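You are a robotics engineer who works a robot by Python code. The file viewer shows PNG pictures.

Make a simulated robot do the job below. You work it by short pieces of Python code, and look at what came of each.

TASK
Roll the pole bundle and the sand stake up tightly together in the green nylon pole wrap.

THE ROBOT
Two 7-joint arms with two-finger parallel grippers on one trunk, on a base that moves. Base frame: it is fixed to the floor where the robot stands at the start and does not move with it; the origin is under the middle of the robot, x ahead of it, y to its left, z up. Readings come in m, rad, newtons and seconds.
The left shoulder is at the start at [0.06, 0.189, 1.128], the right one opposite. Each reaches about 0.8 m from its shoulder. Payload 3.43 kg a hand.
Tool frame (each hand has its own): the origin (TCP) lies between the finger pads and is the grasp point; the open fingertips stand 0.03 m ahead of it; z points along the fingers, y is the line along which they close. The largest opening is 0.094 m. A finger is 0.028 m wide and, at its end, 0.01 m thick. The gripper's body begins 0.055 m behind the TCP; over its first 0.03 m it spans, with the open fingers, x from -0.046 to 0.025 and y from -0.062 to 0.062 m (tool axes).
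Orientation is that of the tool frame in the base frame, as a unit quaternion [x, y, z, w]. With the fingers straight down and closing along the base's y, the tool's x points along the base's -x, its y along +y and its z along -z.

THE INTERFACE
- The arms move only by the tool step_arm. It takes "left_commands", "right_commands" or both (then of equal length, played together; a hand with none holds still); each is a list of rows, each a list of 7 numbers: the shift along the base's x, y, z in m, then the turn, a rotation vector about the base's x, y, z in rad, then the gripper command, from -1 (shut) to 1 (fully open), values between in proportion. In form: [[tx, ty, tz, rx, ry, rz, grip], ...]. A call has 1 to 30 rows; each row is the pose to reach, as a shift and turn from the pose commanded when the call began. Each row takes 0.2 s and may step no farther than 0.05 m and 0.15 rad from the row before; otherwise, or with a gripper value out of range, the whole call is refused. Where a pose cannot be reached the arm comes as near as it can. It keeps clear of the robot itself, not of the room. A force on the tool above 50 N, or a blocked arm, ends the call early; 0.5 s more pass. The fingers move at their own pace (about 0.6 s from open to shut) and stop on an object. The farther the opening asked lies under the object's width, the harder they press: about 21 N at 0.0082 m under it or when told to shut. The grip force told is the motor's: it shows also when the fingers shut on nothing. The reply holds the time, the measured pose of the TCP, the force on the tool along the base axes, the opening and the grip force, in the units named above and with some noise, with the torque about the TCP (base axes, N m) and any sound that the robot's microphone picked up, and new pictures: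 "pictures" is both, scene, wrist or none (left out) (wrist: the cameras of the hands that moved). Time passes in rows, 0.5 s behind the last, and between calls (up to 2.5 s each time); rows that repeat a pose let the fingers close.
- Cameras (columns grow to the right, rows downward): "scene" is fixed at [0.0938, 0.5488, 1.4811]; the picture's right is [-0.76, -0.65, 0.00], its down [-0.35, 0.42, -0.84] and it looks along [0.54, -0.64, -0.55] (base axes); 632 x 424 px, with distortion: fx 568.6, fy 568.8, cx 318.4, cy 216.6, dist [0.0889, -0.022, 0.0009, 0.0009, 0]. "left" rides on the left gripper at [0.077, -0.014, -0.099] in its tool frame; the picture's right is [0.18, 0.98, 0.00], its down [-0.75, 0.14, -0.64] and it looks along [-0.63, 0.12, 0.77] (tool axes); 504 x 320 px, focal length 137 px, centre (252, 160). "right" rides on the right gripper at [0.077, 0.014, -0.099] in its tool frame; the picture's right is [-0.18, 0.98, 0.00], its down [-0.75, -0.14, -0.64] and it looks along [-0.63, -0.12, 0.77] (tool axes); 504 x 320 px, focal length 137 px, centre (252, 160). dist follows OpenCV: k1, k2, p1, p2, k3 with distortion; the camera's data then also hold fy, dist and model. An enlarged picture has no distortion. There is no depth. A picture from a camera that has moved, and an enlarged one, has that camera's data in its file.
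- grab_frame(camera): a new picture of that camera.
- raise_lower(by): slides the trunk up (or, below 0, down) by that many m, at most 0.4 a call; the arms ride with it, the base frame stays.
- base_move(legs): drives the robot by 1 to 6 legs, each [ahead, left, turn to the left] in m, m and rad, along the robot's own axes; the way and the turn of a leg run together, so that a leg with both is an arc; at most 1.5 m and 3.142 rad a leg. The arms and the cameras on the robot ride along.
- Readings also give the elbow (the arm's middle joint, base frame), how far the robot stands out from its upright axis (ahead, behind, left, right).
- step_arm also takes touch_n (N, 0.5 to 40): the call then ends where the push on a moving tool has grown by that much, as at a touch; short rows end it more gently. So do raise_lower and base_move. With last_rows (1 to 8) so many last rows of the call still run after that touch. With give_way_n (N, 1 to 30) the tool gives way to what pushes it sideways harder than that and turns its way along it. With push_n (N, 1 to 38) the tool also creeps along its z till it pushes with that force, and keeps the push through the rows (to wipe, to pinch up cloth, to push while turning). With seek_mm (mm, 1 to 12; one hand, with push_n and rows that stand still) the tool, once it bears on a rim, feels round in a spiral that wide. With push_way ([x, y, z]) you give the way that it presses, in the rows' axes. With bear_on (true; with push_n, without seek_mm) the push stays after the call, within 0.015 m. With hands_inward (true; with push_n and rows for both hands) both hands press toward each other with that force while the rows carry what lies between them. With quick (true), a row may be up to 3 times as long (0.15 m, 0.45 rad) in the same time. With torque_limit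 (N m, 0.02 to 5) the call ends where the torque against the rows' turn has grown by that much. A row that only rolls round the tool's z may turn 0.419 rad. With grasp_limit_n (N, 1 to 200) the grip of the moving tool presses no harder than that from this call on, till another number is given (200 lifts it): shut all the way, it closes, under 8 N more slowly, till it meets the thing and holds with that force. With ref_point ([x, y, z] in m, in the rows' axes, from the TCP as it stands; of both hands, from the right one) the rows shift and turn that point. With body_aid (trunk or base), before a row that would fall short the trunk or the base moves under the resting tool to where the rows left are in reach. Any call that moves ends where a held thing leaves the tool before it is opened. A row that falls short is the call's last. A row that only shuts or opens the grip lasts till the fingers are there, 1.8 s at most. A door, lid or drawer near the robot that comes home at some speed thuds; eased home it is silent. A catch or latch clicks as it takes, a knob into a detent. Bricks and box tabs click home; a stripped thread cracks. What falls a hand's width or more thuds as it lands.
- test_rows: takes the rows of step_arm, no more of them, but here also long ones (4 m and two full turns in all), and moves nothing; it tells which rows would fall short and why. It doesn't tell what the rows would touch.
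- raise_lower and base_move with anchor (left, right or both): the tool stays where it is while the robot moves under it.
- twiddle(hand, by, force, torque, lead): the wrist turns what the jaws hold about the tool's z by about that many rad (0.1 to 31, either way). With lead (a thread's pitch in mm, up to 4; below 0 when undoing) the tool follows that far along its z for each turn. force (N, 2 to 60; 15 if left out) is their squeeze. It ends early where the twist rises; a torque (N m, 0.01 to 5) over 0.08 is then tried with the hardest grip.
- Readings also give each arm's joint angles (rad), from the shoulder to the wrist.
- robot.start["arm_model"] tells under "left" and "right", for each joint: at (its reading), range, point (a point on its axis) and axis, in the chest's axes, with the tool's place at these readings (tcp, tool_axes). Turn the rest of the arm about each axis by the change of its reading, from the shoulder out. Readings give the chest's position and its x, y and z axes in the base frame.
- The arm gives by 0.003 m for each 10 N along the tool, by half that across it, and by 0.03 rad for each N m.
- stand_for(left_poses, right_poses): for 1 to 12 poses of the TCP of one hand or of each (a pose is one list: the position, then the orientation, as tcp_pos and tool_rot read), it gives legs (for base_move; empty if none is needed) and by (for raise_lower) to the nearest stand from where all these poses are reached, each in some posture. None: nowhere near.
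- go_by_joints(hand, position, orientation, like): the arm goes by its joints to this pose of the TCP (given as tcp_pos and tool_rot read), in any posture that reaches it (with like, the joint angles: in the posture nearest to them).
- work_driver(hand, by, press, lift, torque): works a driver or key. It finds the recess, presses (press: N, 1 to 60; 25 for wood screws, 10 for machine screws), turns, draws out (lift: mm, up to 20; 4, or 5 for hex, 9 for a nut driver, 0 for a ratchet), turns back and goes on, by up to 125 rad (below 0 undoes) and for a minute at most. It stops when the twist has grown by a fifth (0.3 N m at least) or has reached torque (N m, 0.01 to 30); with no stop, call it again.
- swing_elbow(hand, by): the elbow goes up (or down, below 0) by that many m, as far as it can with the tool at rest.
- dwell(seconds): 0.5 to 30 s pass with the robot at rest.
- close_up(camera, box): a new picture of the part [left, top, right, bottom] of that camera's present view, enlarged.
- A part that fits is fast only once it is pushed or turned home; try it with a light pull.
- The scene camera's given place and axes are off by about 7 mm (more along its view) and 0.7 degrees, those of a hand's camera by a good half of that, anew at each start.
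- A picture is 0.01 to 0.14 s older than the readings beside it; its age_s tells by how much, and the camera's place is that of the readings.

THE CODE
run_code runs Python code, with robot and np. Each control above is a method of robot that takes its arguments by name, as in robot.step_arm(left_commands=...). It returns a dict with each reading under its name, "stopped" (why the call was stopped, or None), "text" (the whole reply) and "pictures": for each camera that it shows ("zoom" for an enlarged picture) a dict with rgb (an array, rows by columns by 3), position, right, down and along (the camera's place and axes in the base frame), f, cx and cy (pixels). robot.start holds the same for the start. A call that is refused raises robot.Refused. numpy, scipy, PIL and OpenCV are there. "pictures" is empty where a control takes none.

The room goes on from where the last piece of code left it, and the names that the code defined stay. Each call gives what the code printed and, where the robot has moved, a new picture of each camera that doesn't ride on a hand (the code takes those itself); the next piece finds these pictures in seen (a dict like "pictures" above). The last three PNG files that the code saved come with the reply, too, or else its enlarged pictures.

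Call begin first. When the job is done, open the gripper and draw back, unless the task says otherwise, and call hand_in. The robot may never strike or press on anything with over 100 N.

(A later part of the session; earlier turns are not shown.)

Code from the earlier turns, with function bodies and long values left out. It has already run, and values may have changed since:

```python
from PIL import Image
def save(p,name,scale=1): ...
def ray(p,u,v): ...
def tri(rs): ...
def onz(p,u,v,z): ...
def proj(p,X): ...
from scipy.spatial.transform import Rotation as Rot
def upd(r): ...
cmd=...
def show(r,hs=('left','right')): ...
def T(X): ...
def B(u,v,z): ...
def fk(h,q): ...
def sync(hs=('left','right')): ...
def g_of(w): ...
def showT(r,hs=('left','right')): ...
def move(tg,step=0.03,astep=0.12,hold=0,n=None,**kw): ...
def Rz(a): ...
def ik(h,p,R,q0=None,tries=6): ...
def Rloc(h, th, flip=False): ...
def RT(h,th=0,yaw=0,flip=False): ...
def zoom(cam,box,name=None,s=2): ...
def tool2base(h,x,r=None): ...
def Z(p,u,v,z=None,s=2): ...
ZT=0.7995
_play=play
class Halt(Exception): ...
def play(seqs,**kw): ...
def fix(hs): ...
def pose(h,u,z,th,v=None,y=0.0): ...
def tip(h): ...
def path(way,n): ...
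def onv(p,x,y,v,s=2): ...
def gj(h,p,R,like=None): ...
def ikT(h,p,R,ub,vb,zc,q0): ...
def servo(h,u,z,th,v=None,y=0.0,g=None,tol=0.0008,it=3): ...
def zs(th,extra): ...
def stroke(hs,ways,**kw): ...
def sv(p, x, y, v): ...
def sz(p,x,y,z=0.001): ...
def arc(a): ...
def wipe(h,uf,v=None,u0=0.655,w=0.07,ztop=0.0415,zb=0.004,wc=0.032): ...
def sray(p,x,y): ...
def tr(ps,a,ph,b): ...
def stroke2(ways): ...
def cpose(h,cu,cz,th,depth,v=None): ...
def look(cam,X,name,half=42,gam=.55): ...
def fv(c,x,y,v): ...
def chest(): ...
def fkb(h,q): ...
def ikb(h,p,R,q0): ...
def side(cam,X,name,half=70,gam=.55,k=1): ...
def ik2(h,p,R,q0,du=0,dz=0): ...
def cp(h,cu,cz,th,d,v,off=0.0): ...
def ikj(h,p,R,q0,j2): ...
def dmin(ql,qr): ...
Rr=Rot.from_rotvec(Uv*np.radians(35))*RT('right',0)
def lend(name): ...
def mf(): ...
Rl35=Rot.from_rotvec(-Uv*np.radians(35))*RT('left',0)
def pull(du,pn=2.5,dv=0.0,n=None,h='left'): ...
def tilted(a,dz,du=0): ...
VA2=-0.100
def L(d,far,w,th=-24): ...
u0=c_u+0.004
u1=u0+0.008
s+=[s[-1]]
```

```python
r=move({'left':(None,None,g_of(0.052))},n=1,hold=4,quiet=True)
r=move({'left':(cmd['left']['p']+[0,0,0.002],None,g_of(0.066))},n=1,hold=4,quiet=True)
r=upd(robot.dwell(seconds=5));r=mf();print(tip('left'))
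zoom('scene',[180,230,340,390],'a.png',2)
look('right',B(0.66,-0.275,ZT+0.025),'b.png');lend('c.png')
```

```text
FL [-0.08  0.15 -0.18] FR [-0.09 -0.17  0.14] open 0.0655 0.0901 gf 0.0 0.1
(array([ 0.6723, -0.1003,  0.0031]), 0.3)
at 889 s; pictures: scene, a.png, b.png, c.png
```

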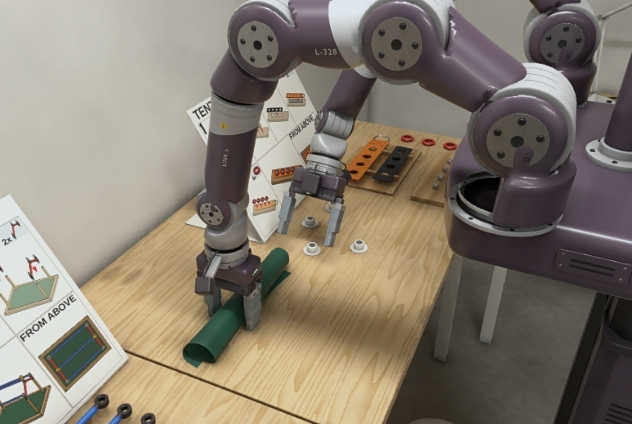

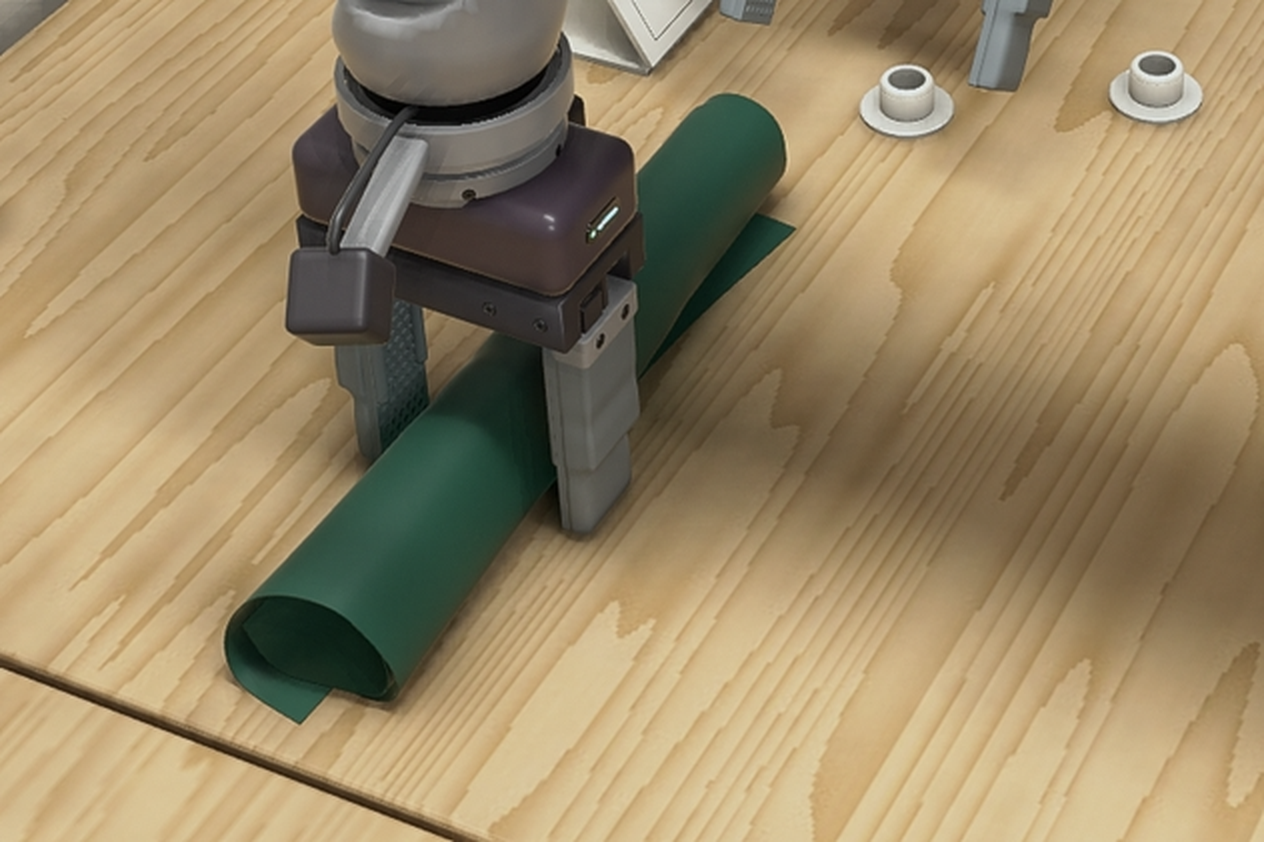

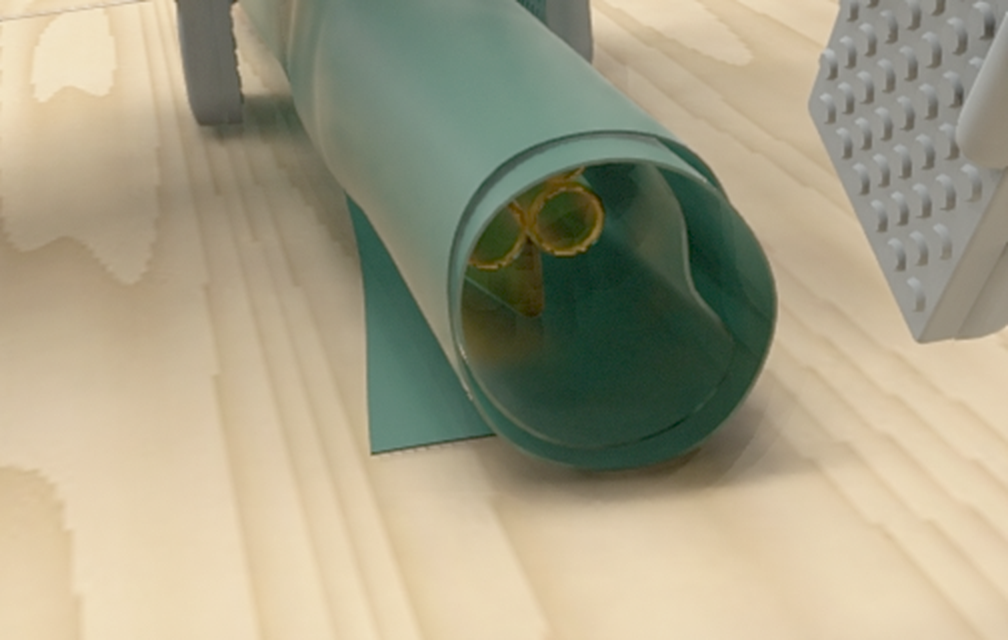

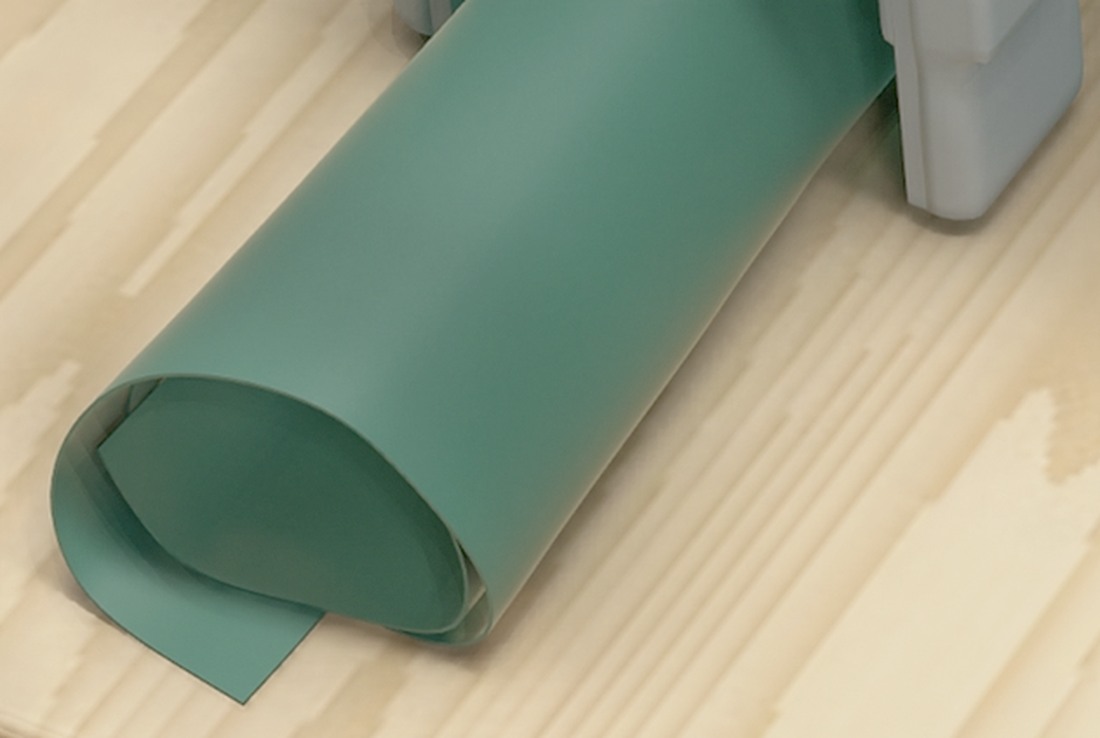

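```python
r=move({'left':(*pose('left',0.6725,0.075,0,v=VA2),g_of(0.075))},step=.01,quiet=True)
r=move({'left':(*pose('left',0.665,0.10,0,v=-0.02),g_of(0.09))},step=.015,quiet=True)
zoom('scene',[180,230,340,390],'a.png',2)
print(T(Rl35.apply([0,0,1])),T(Rl35.apply([0,1,0])))
_play({'left':[(B(0.67,0.035,ZT+0.09),Rl35,g_of(0.09)),(B(0.67,0.035,ZT+0.068),Rl35,g_of(0.09))]},test=True)
```

```text
[-0.     -0.5736 -0.8192] [ 1.  0. -0.]
left hand would fall short: row 2 (row 2: joint 6 at its end (1 is at the shoulder); short by 0.006 m and 0.0 rad; another posture of the arm reaches the last pose; with body_aid the robot looks for a place from which the rows are in reach)
at 893 s; pictures: scene, a.png
```

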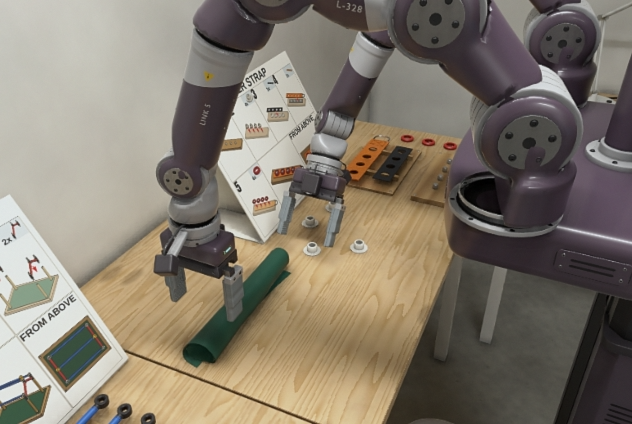

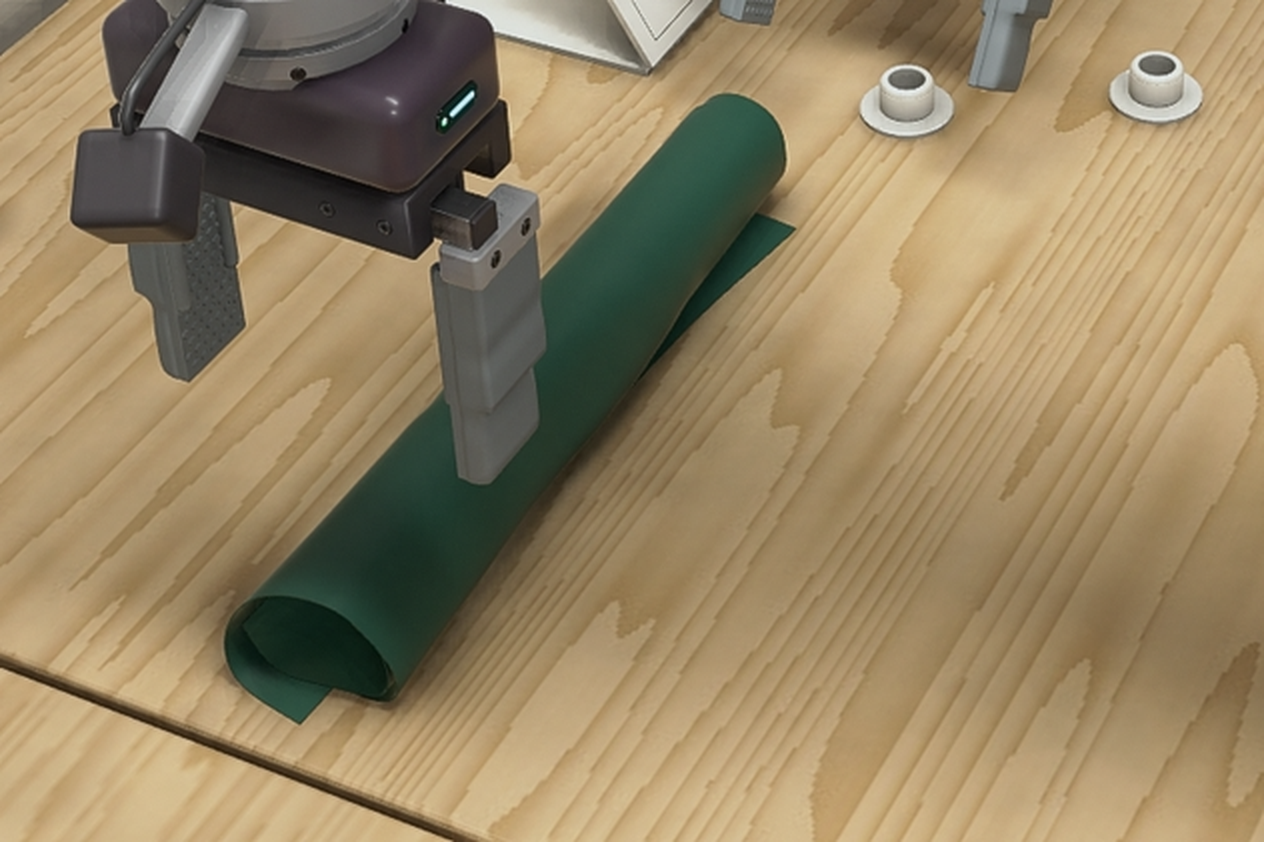

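```python
R0l=RT('left',0);rv=(Rl35*R0l.inv()).as_rotvec();Rl30=Rot.from_rotvec(rv*30/35)*R0l
_play({'left':[(B(0.67,0.035,ZT+0.11),Rl30,g_of(0.09)),(B(0.67,0.045,ZT+0.068),Rl30,g_of(0.09))]},test=True)
r=move({'left':(B(0.67,0.035,ZT+0.11),Rl30,g_of(0.09))},step=.015,astep=.08,quiet=True)
r=move({'left':(B(0.67,0.045,ZT+0.068),Rl30,g_of(0.09))},step=.01,hold=1,quiet=True)
look('left',B(0.678,-0.015,ZT+0.022),'b.png',half=36,gam=.45)
zoom('scene',[180,230,340,390],'a.png',2)
```

```text
every row is in reach
at 896 s; pictures: scene, b.png, a.png
```

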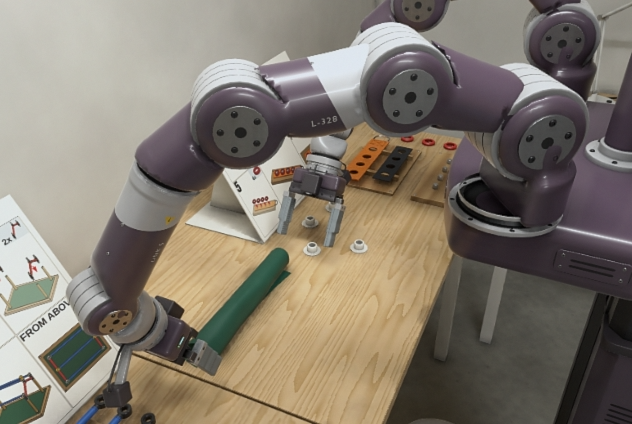

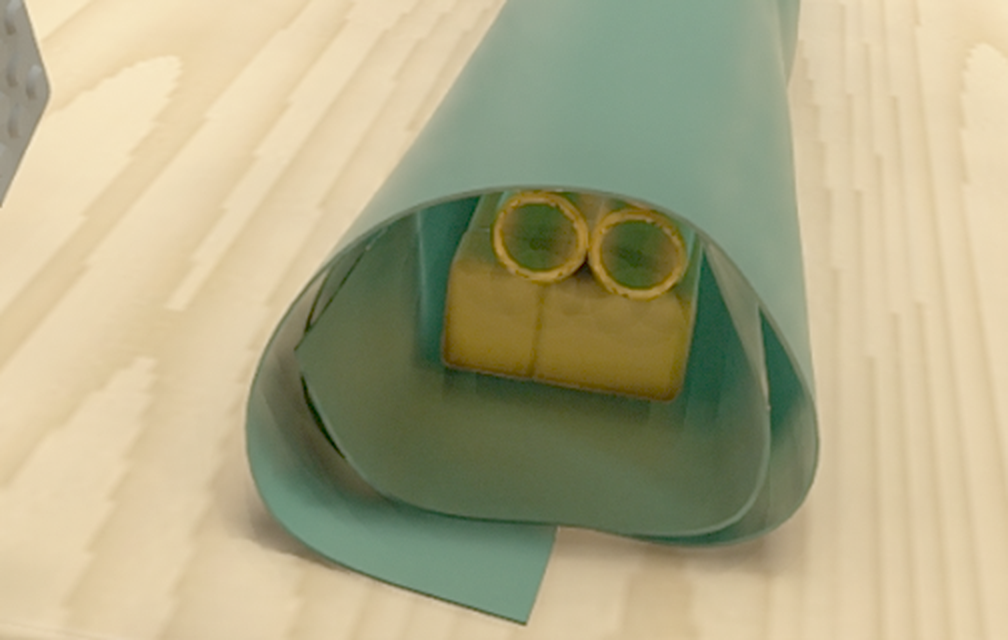

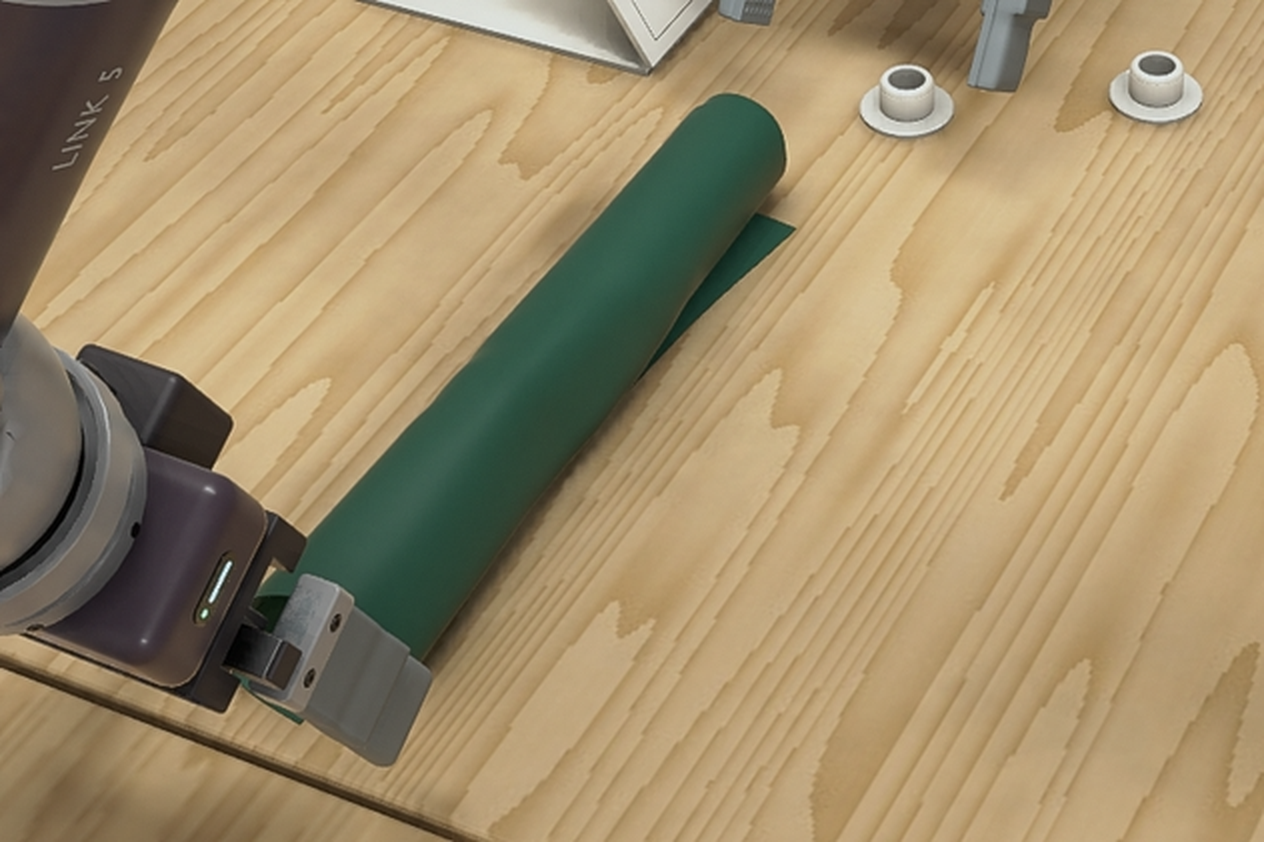

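```python
r=move({'left':(B(0.66,0.035,ZT+0.12),Rl30,1)},step=.012,quiet=True)
r=move({'left':(*pose('left',0.60,0.15,0,v=0.05),1)},step=.02,astep=.08,quiet=True)
a=zoom('scene',[170,235,310,380],'a.png',2)
r=upd(robot.dwell(seconds=30))
b=zoom('scene',[170,235,310,380],'b.png',2)
def gm(p):
    x=p['rgb'].astype(int);return (x[...,1]>x[...,0]+10)&(x[...,1]>x[...,2])
print(gm(a).sum(),gm(b).sum(),(gm(a)^gm(b)).sum())
look('right',B(0.66,-0.275,ZT+0.025),'c.png')
```

```text
24595 24584 409
at 930 s; pictures: scene, a.png, b.png, c.png
```

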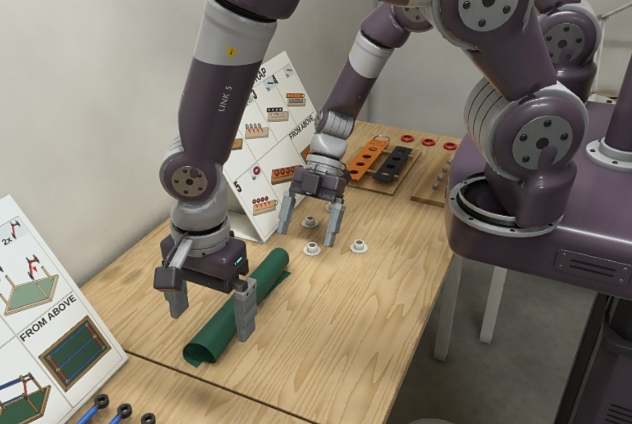

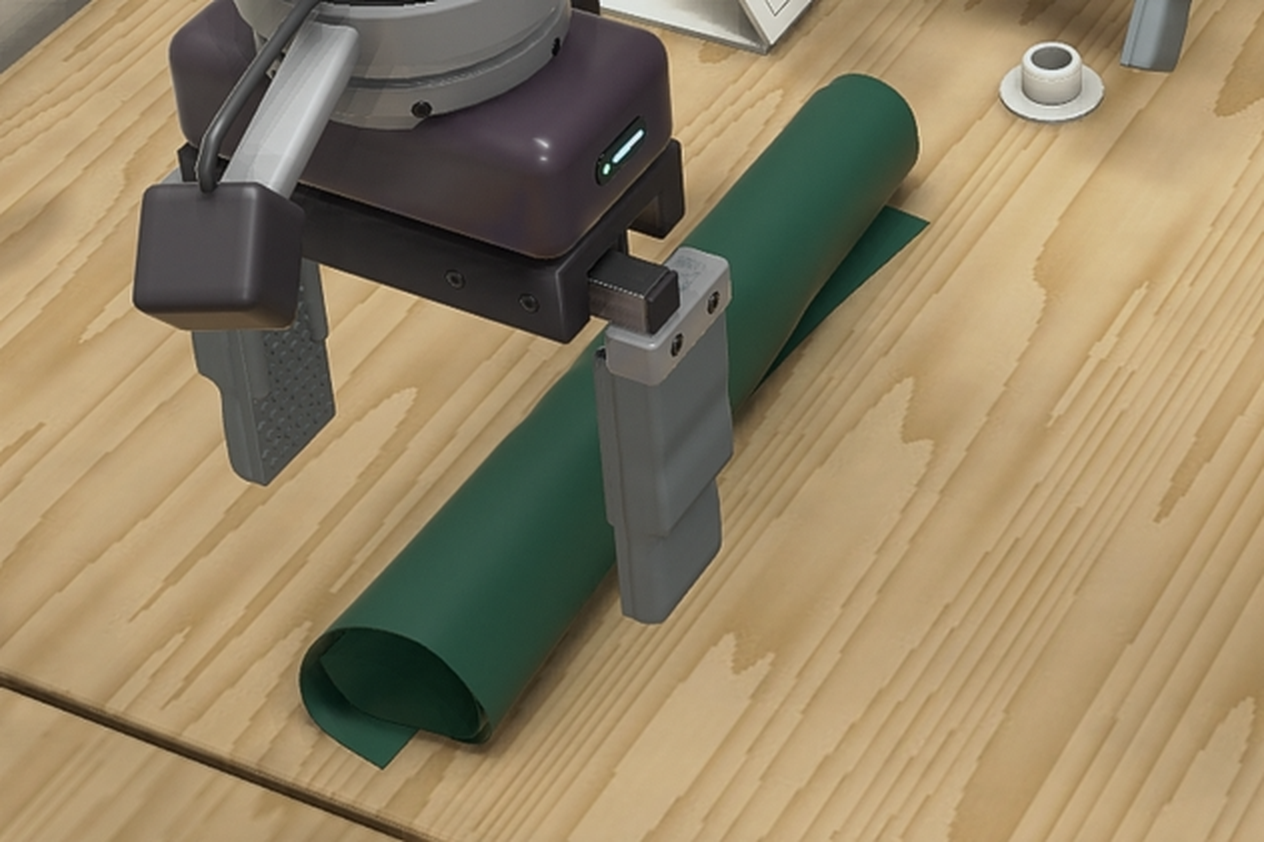

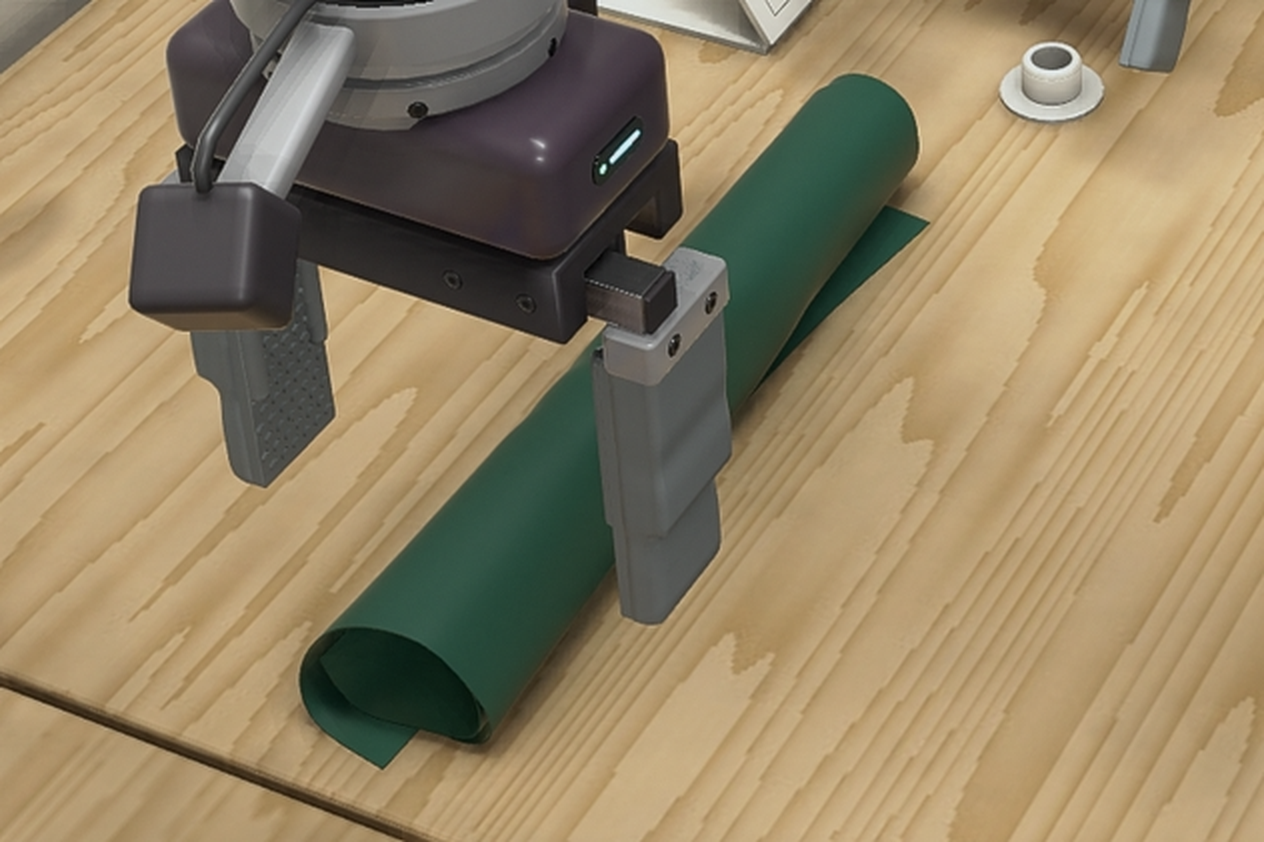

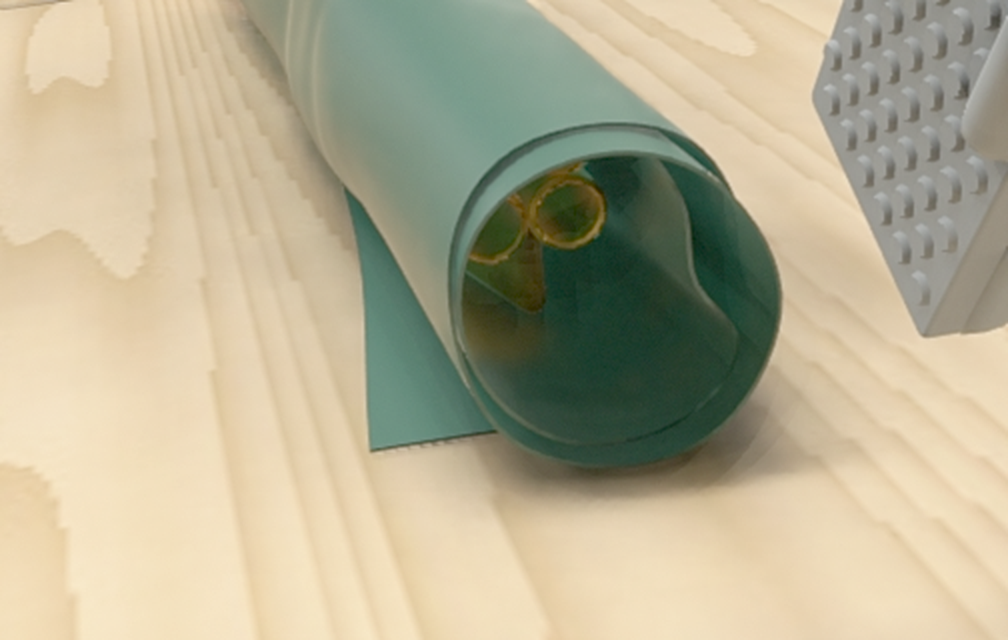

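```python
r=move({'right':(B(0.635,-0.325,ZT+0.13),Rr,1)},step=.015,quiet=True)
_play({'right':[(*pose('right',0.58,0.17,5,v=-0.36),1)]},test=True)
r=move({'right':(*pose('right',0.58,0.17,5,v=-0.36),1)},step=.02,astep=.08,quiet=True)
r=move({'left':(*pose('left',0.672,0.13,0,v=-0.13),1)},step=.02,hold=1,quiet=True)
p=robot.grab_frame(camera='left')['pictures']['left']
# top-down rectification at the height of the roll's middle
us=np.arange(0.74,0.60,-0.0004);vs=np.arange(0.05,-0.33,-0.0004)
import cv2
def rect(p,z):
    Vg,Ug=np.meshgrid(vs,us);o=B(0,0,ZT+z);eu=B(1,0,ZT+z)-o;ev=B(0,1,ZT+z)-o
    X=o+Ug[...,None]*eu+Vg[...,None]*ev-np.array(p['position'])
    d=X@np.array(p['along']);x=p['cx']+p['f']*(X@np.array(p['right']))/d;y=p['cy']+p['f']*(X@np.array(p['down']))/d
    return cv2.remap(p['rgb'],x.astype(np.float32),y.astype(np.float32),cv2.INTER_CUBIC)
xa,ya=proj(p,B(0.672,-0.10,ZT+.02));print(xa,ya)
c=zoom('left',[int(xa-130),max(0,int(ya-85)),int(xa+130),int(ya+85)])
im=rect(c,0.018);Image.fromarray(im).save('a.png')
x=im.astype(int);m=(x[...,1]>x[...,0]+8)
for v in (0.0,-0.02,-0.04,-0.07,-0.10,-0.13,-0.16,-0.19,-0.22,-0.25):
    j=int((0.05-v)/0.0004);k=np.where(m[:,j])[0]
    if len(k):print(v,round(us[k.max()],4),round(us[k.min()],4),round(len(k)*0.4,1))
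save(c,'b.png',2)
```

```text
right hand would fall short: row 1 (row 1: joint 5 at its end (1 is at the shoulder); short by 0.017 m and 0.105 rad; another posture of the arm reaches the last pose; with body_aid the robot looks for a place from which the rows are in reach)
DEVIATION right 0.016 0.098 ['right hand out of reach, approached as far as the arm can: row 7 (row 7: joint 5 at its end (1 is at the shoulder); short by 0.003 m and 0.017 rad)']
256.92415117123977 87.04115795636538
-0.02 0.6452 0.6936 48.8
-0.04 0.6468 0.692 45.6
-0.07 0.6492 0.6904 41.6
-0.1 0.6516 0.69 38.8
-0.13 0.6512 0.6908 40.0
-0.16 0.6516 0.6896 38.4
-0.19 0.65 0.6892 39.6
-0.22 0.6516 0.6888 37.6
-0.25 0.6532 0.6892 36.4
at 936 s; pictures: scene, a.png, b.png
```

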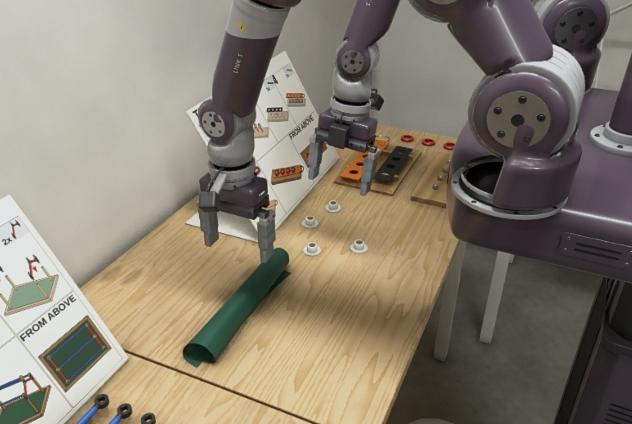

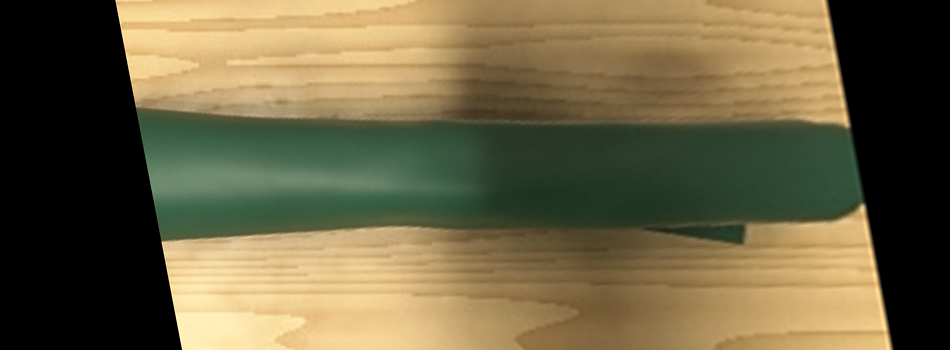

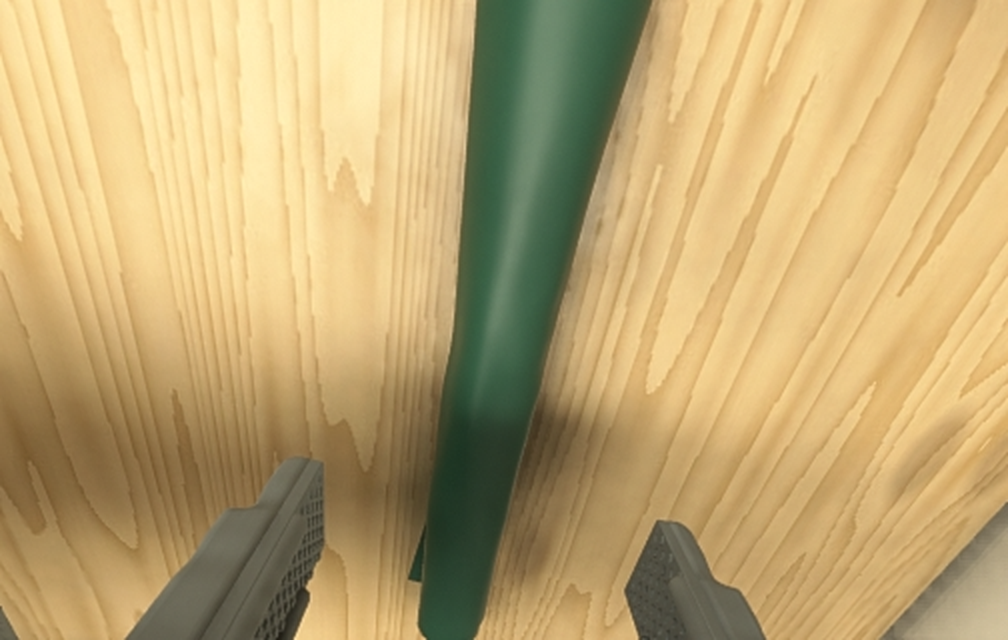

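```python
sync(['right'])
tg=(*pose('left',0.56,0.20,0,v=-0.02),1)
_play({'left':[tg]},test=True)
r=move({'left':tg},step=.02,hold=1,quiet=True)
r=upd(robot.dwell(seconds=10))
print(tip('left'),tip('right'),r['left_opening'],r['right_opening'])
n=robot.grab_frame(camera='scene')['pictures']['scene']['rgb'];o=robot.start['pictures']['scene']['rgb']
Image.fromarray(np.vstack([o,n])).resize((1011,1357),Image.LANCZOS).save('a.png')
zoom('scene',[170,235,310,380],'b.png',2)
```

```text
every row is in reach
(array([ 0.5588, -0.0199,  0.1989]), 0.1) (array([ 0.5887, -0.3505,  0.1589]), 4.3) 0.0936 0.0943
at 948 s; pictures: scene, a.png, b.png
```

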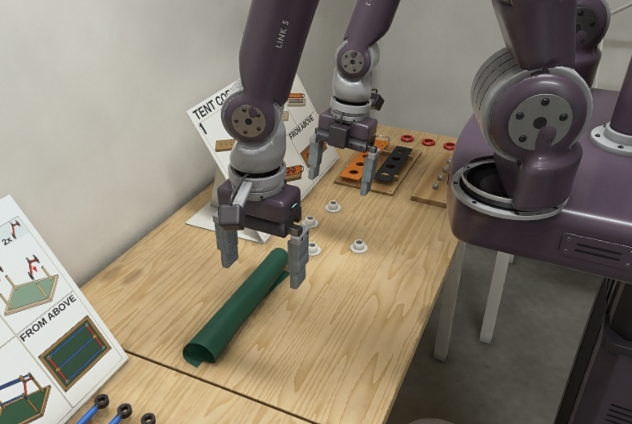

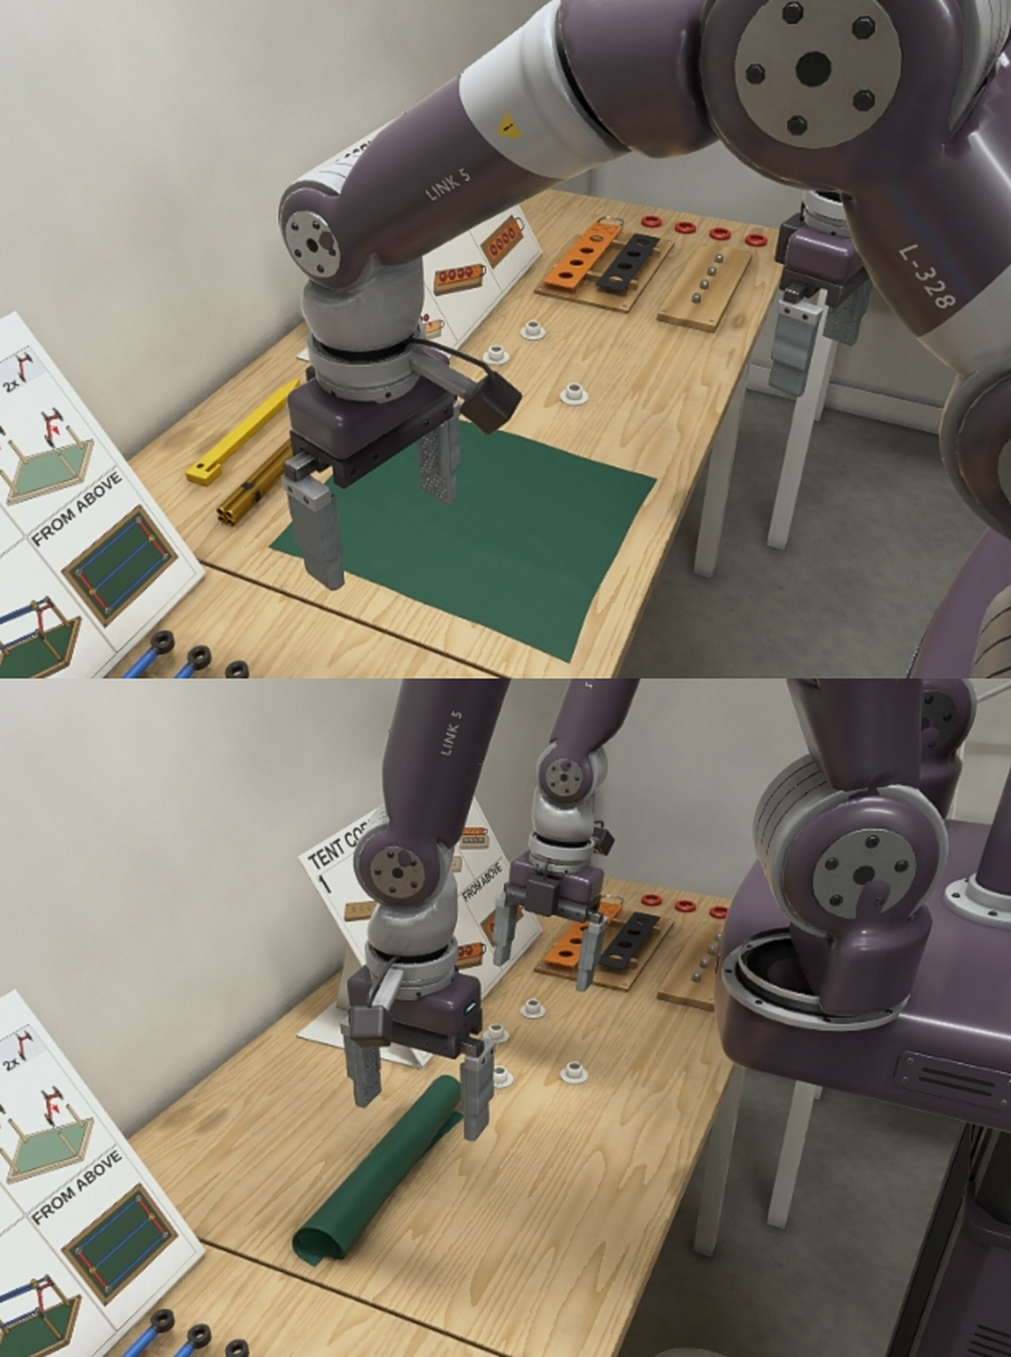

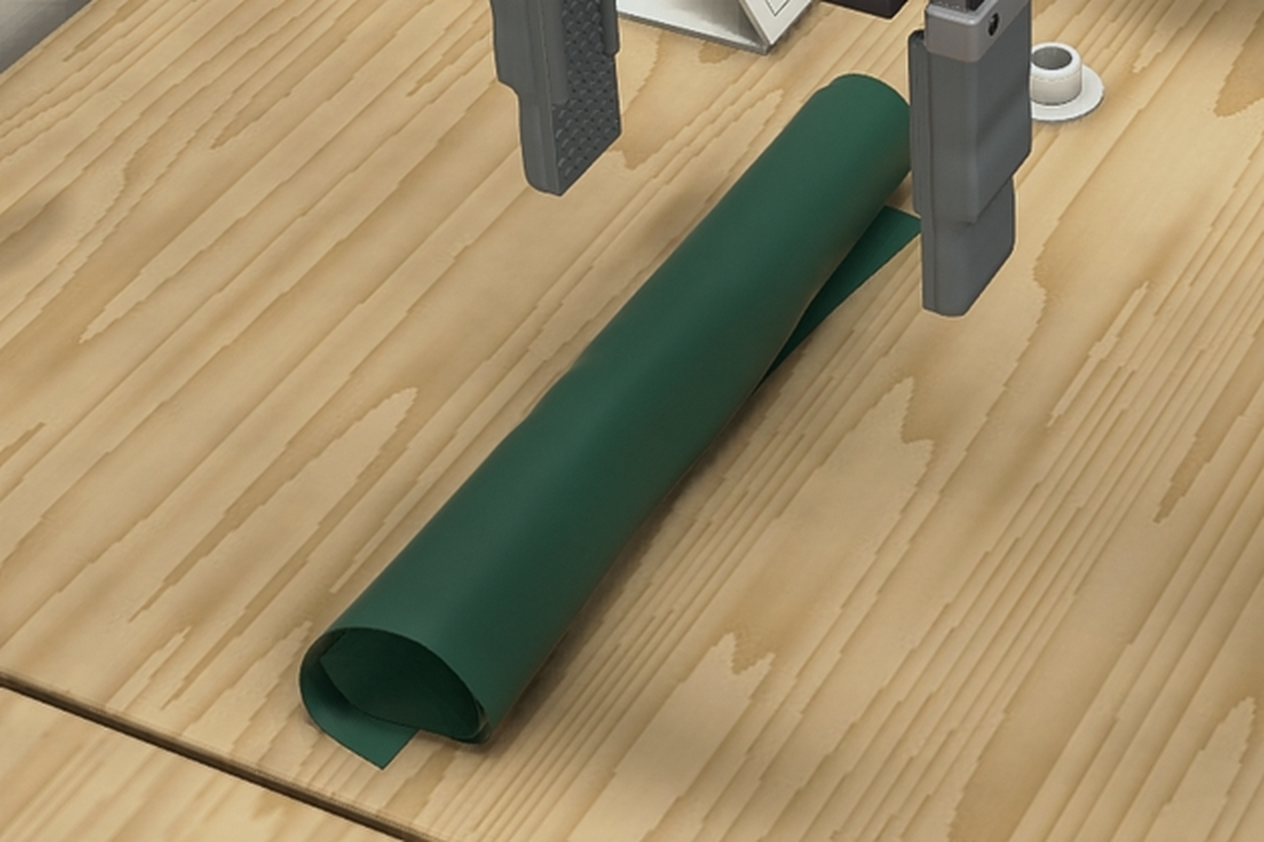

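Request:
hand_in()

```text
Handed in.
```

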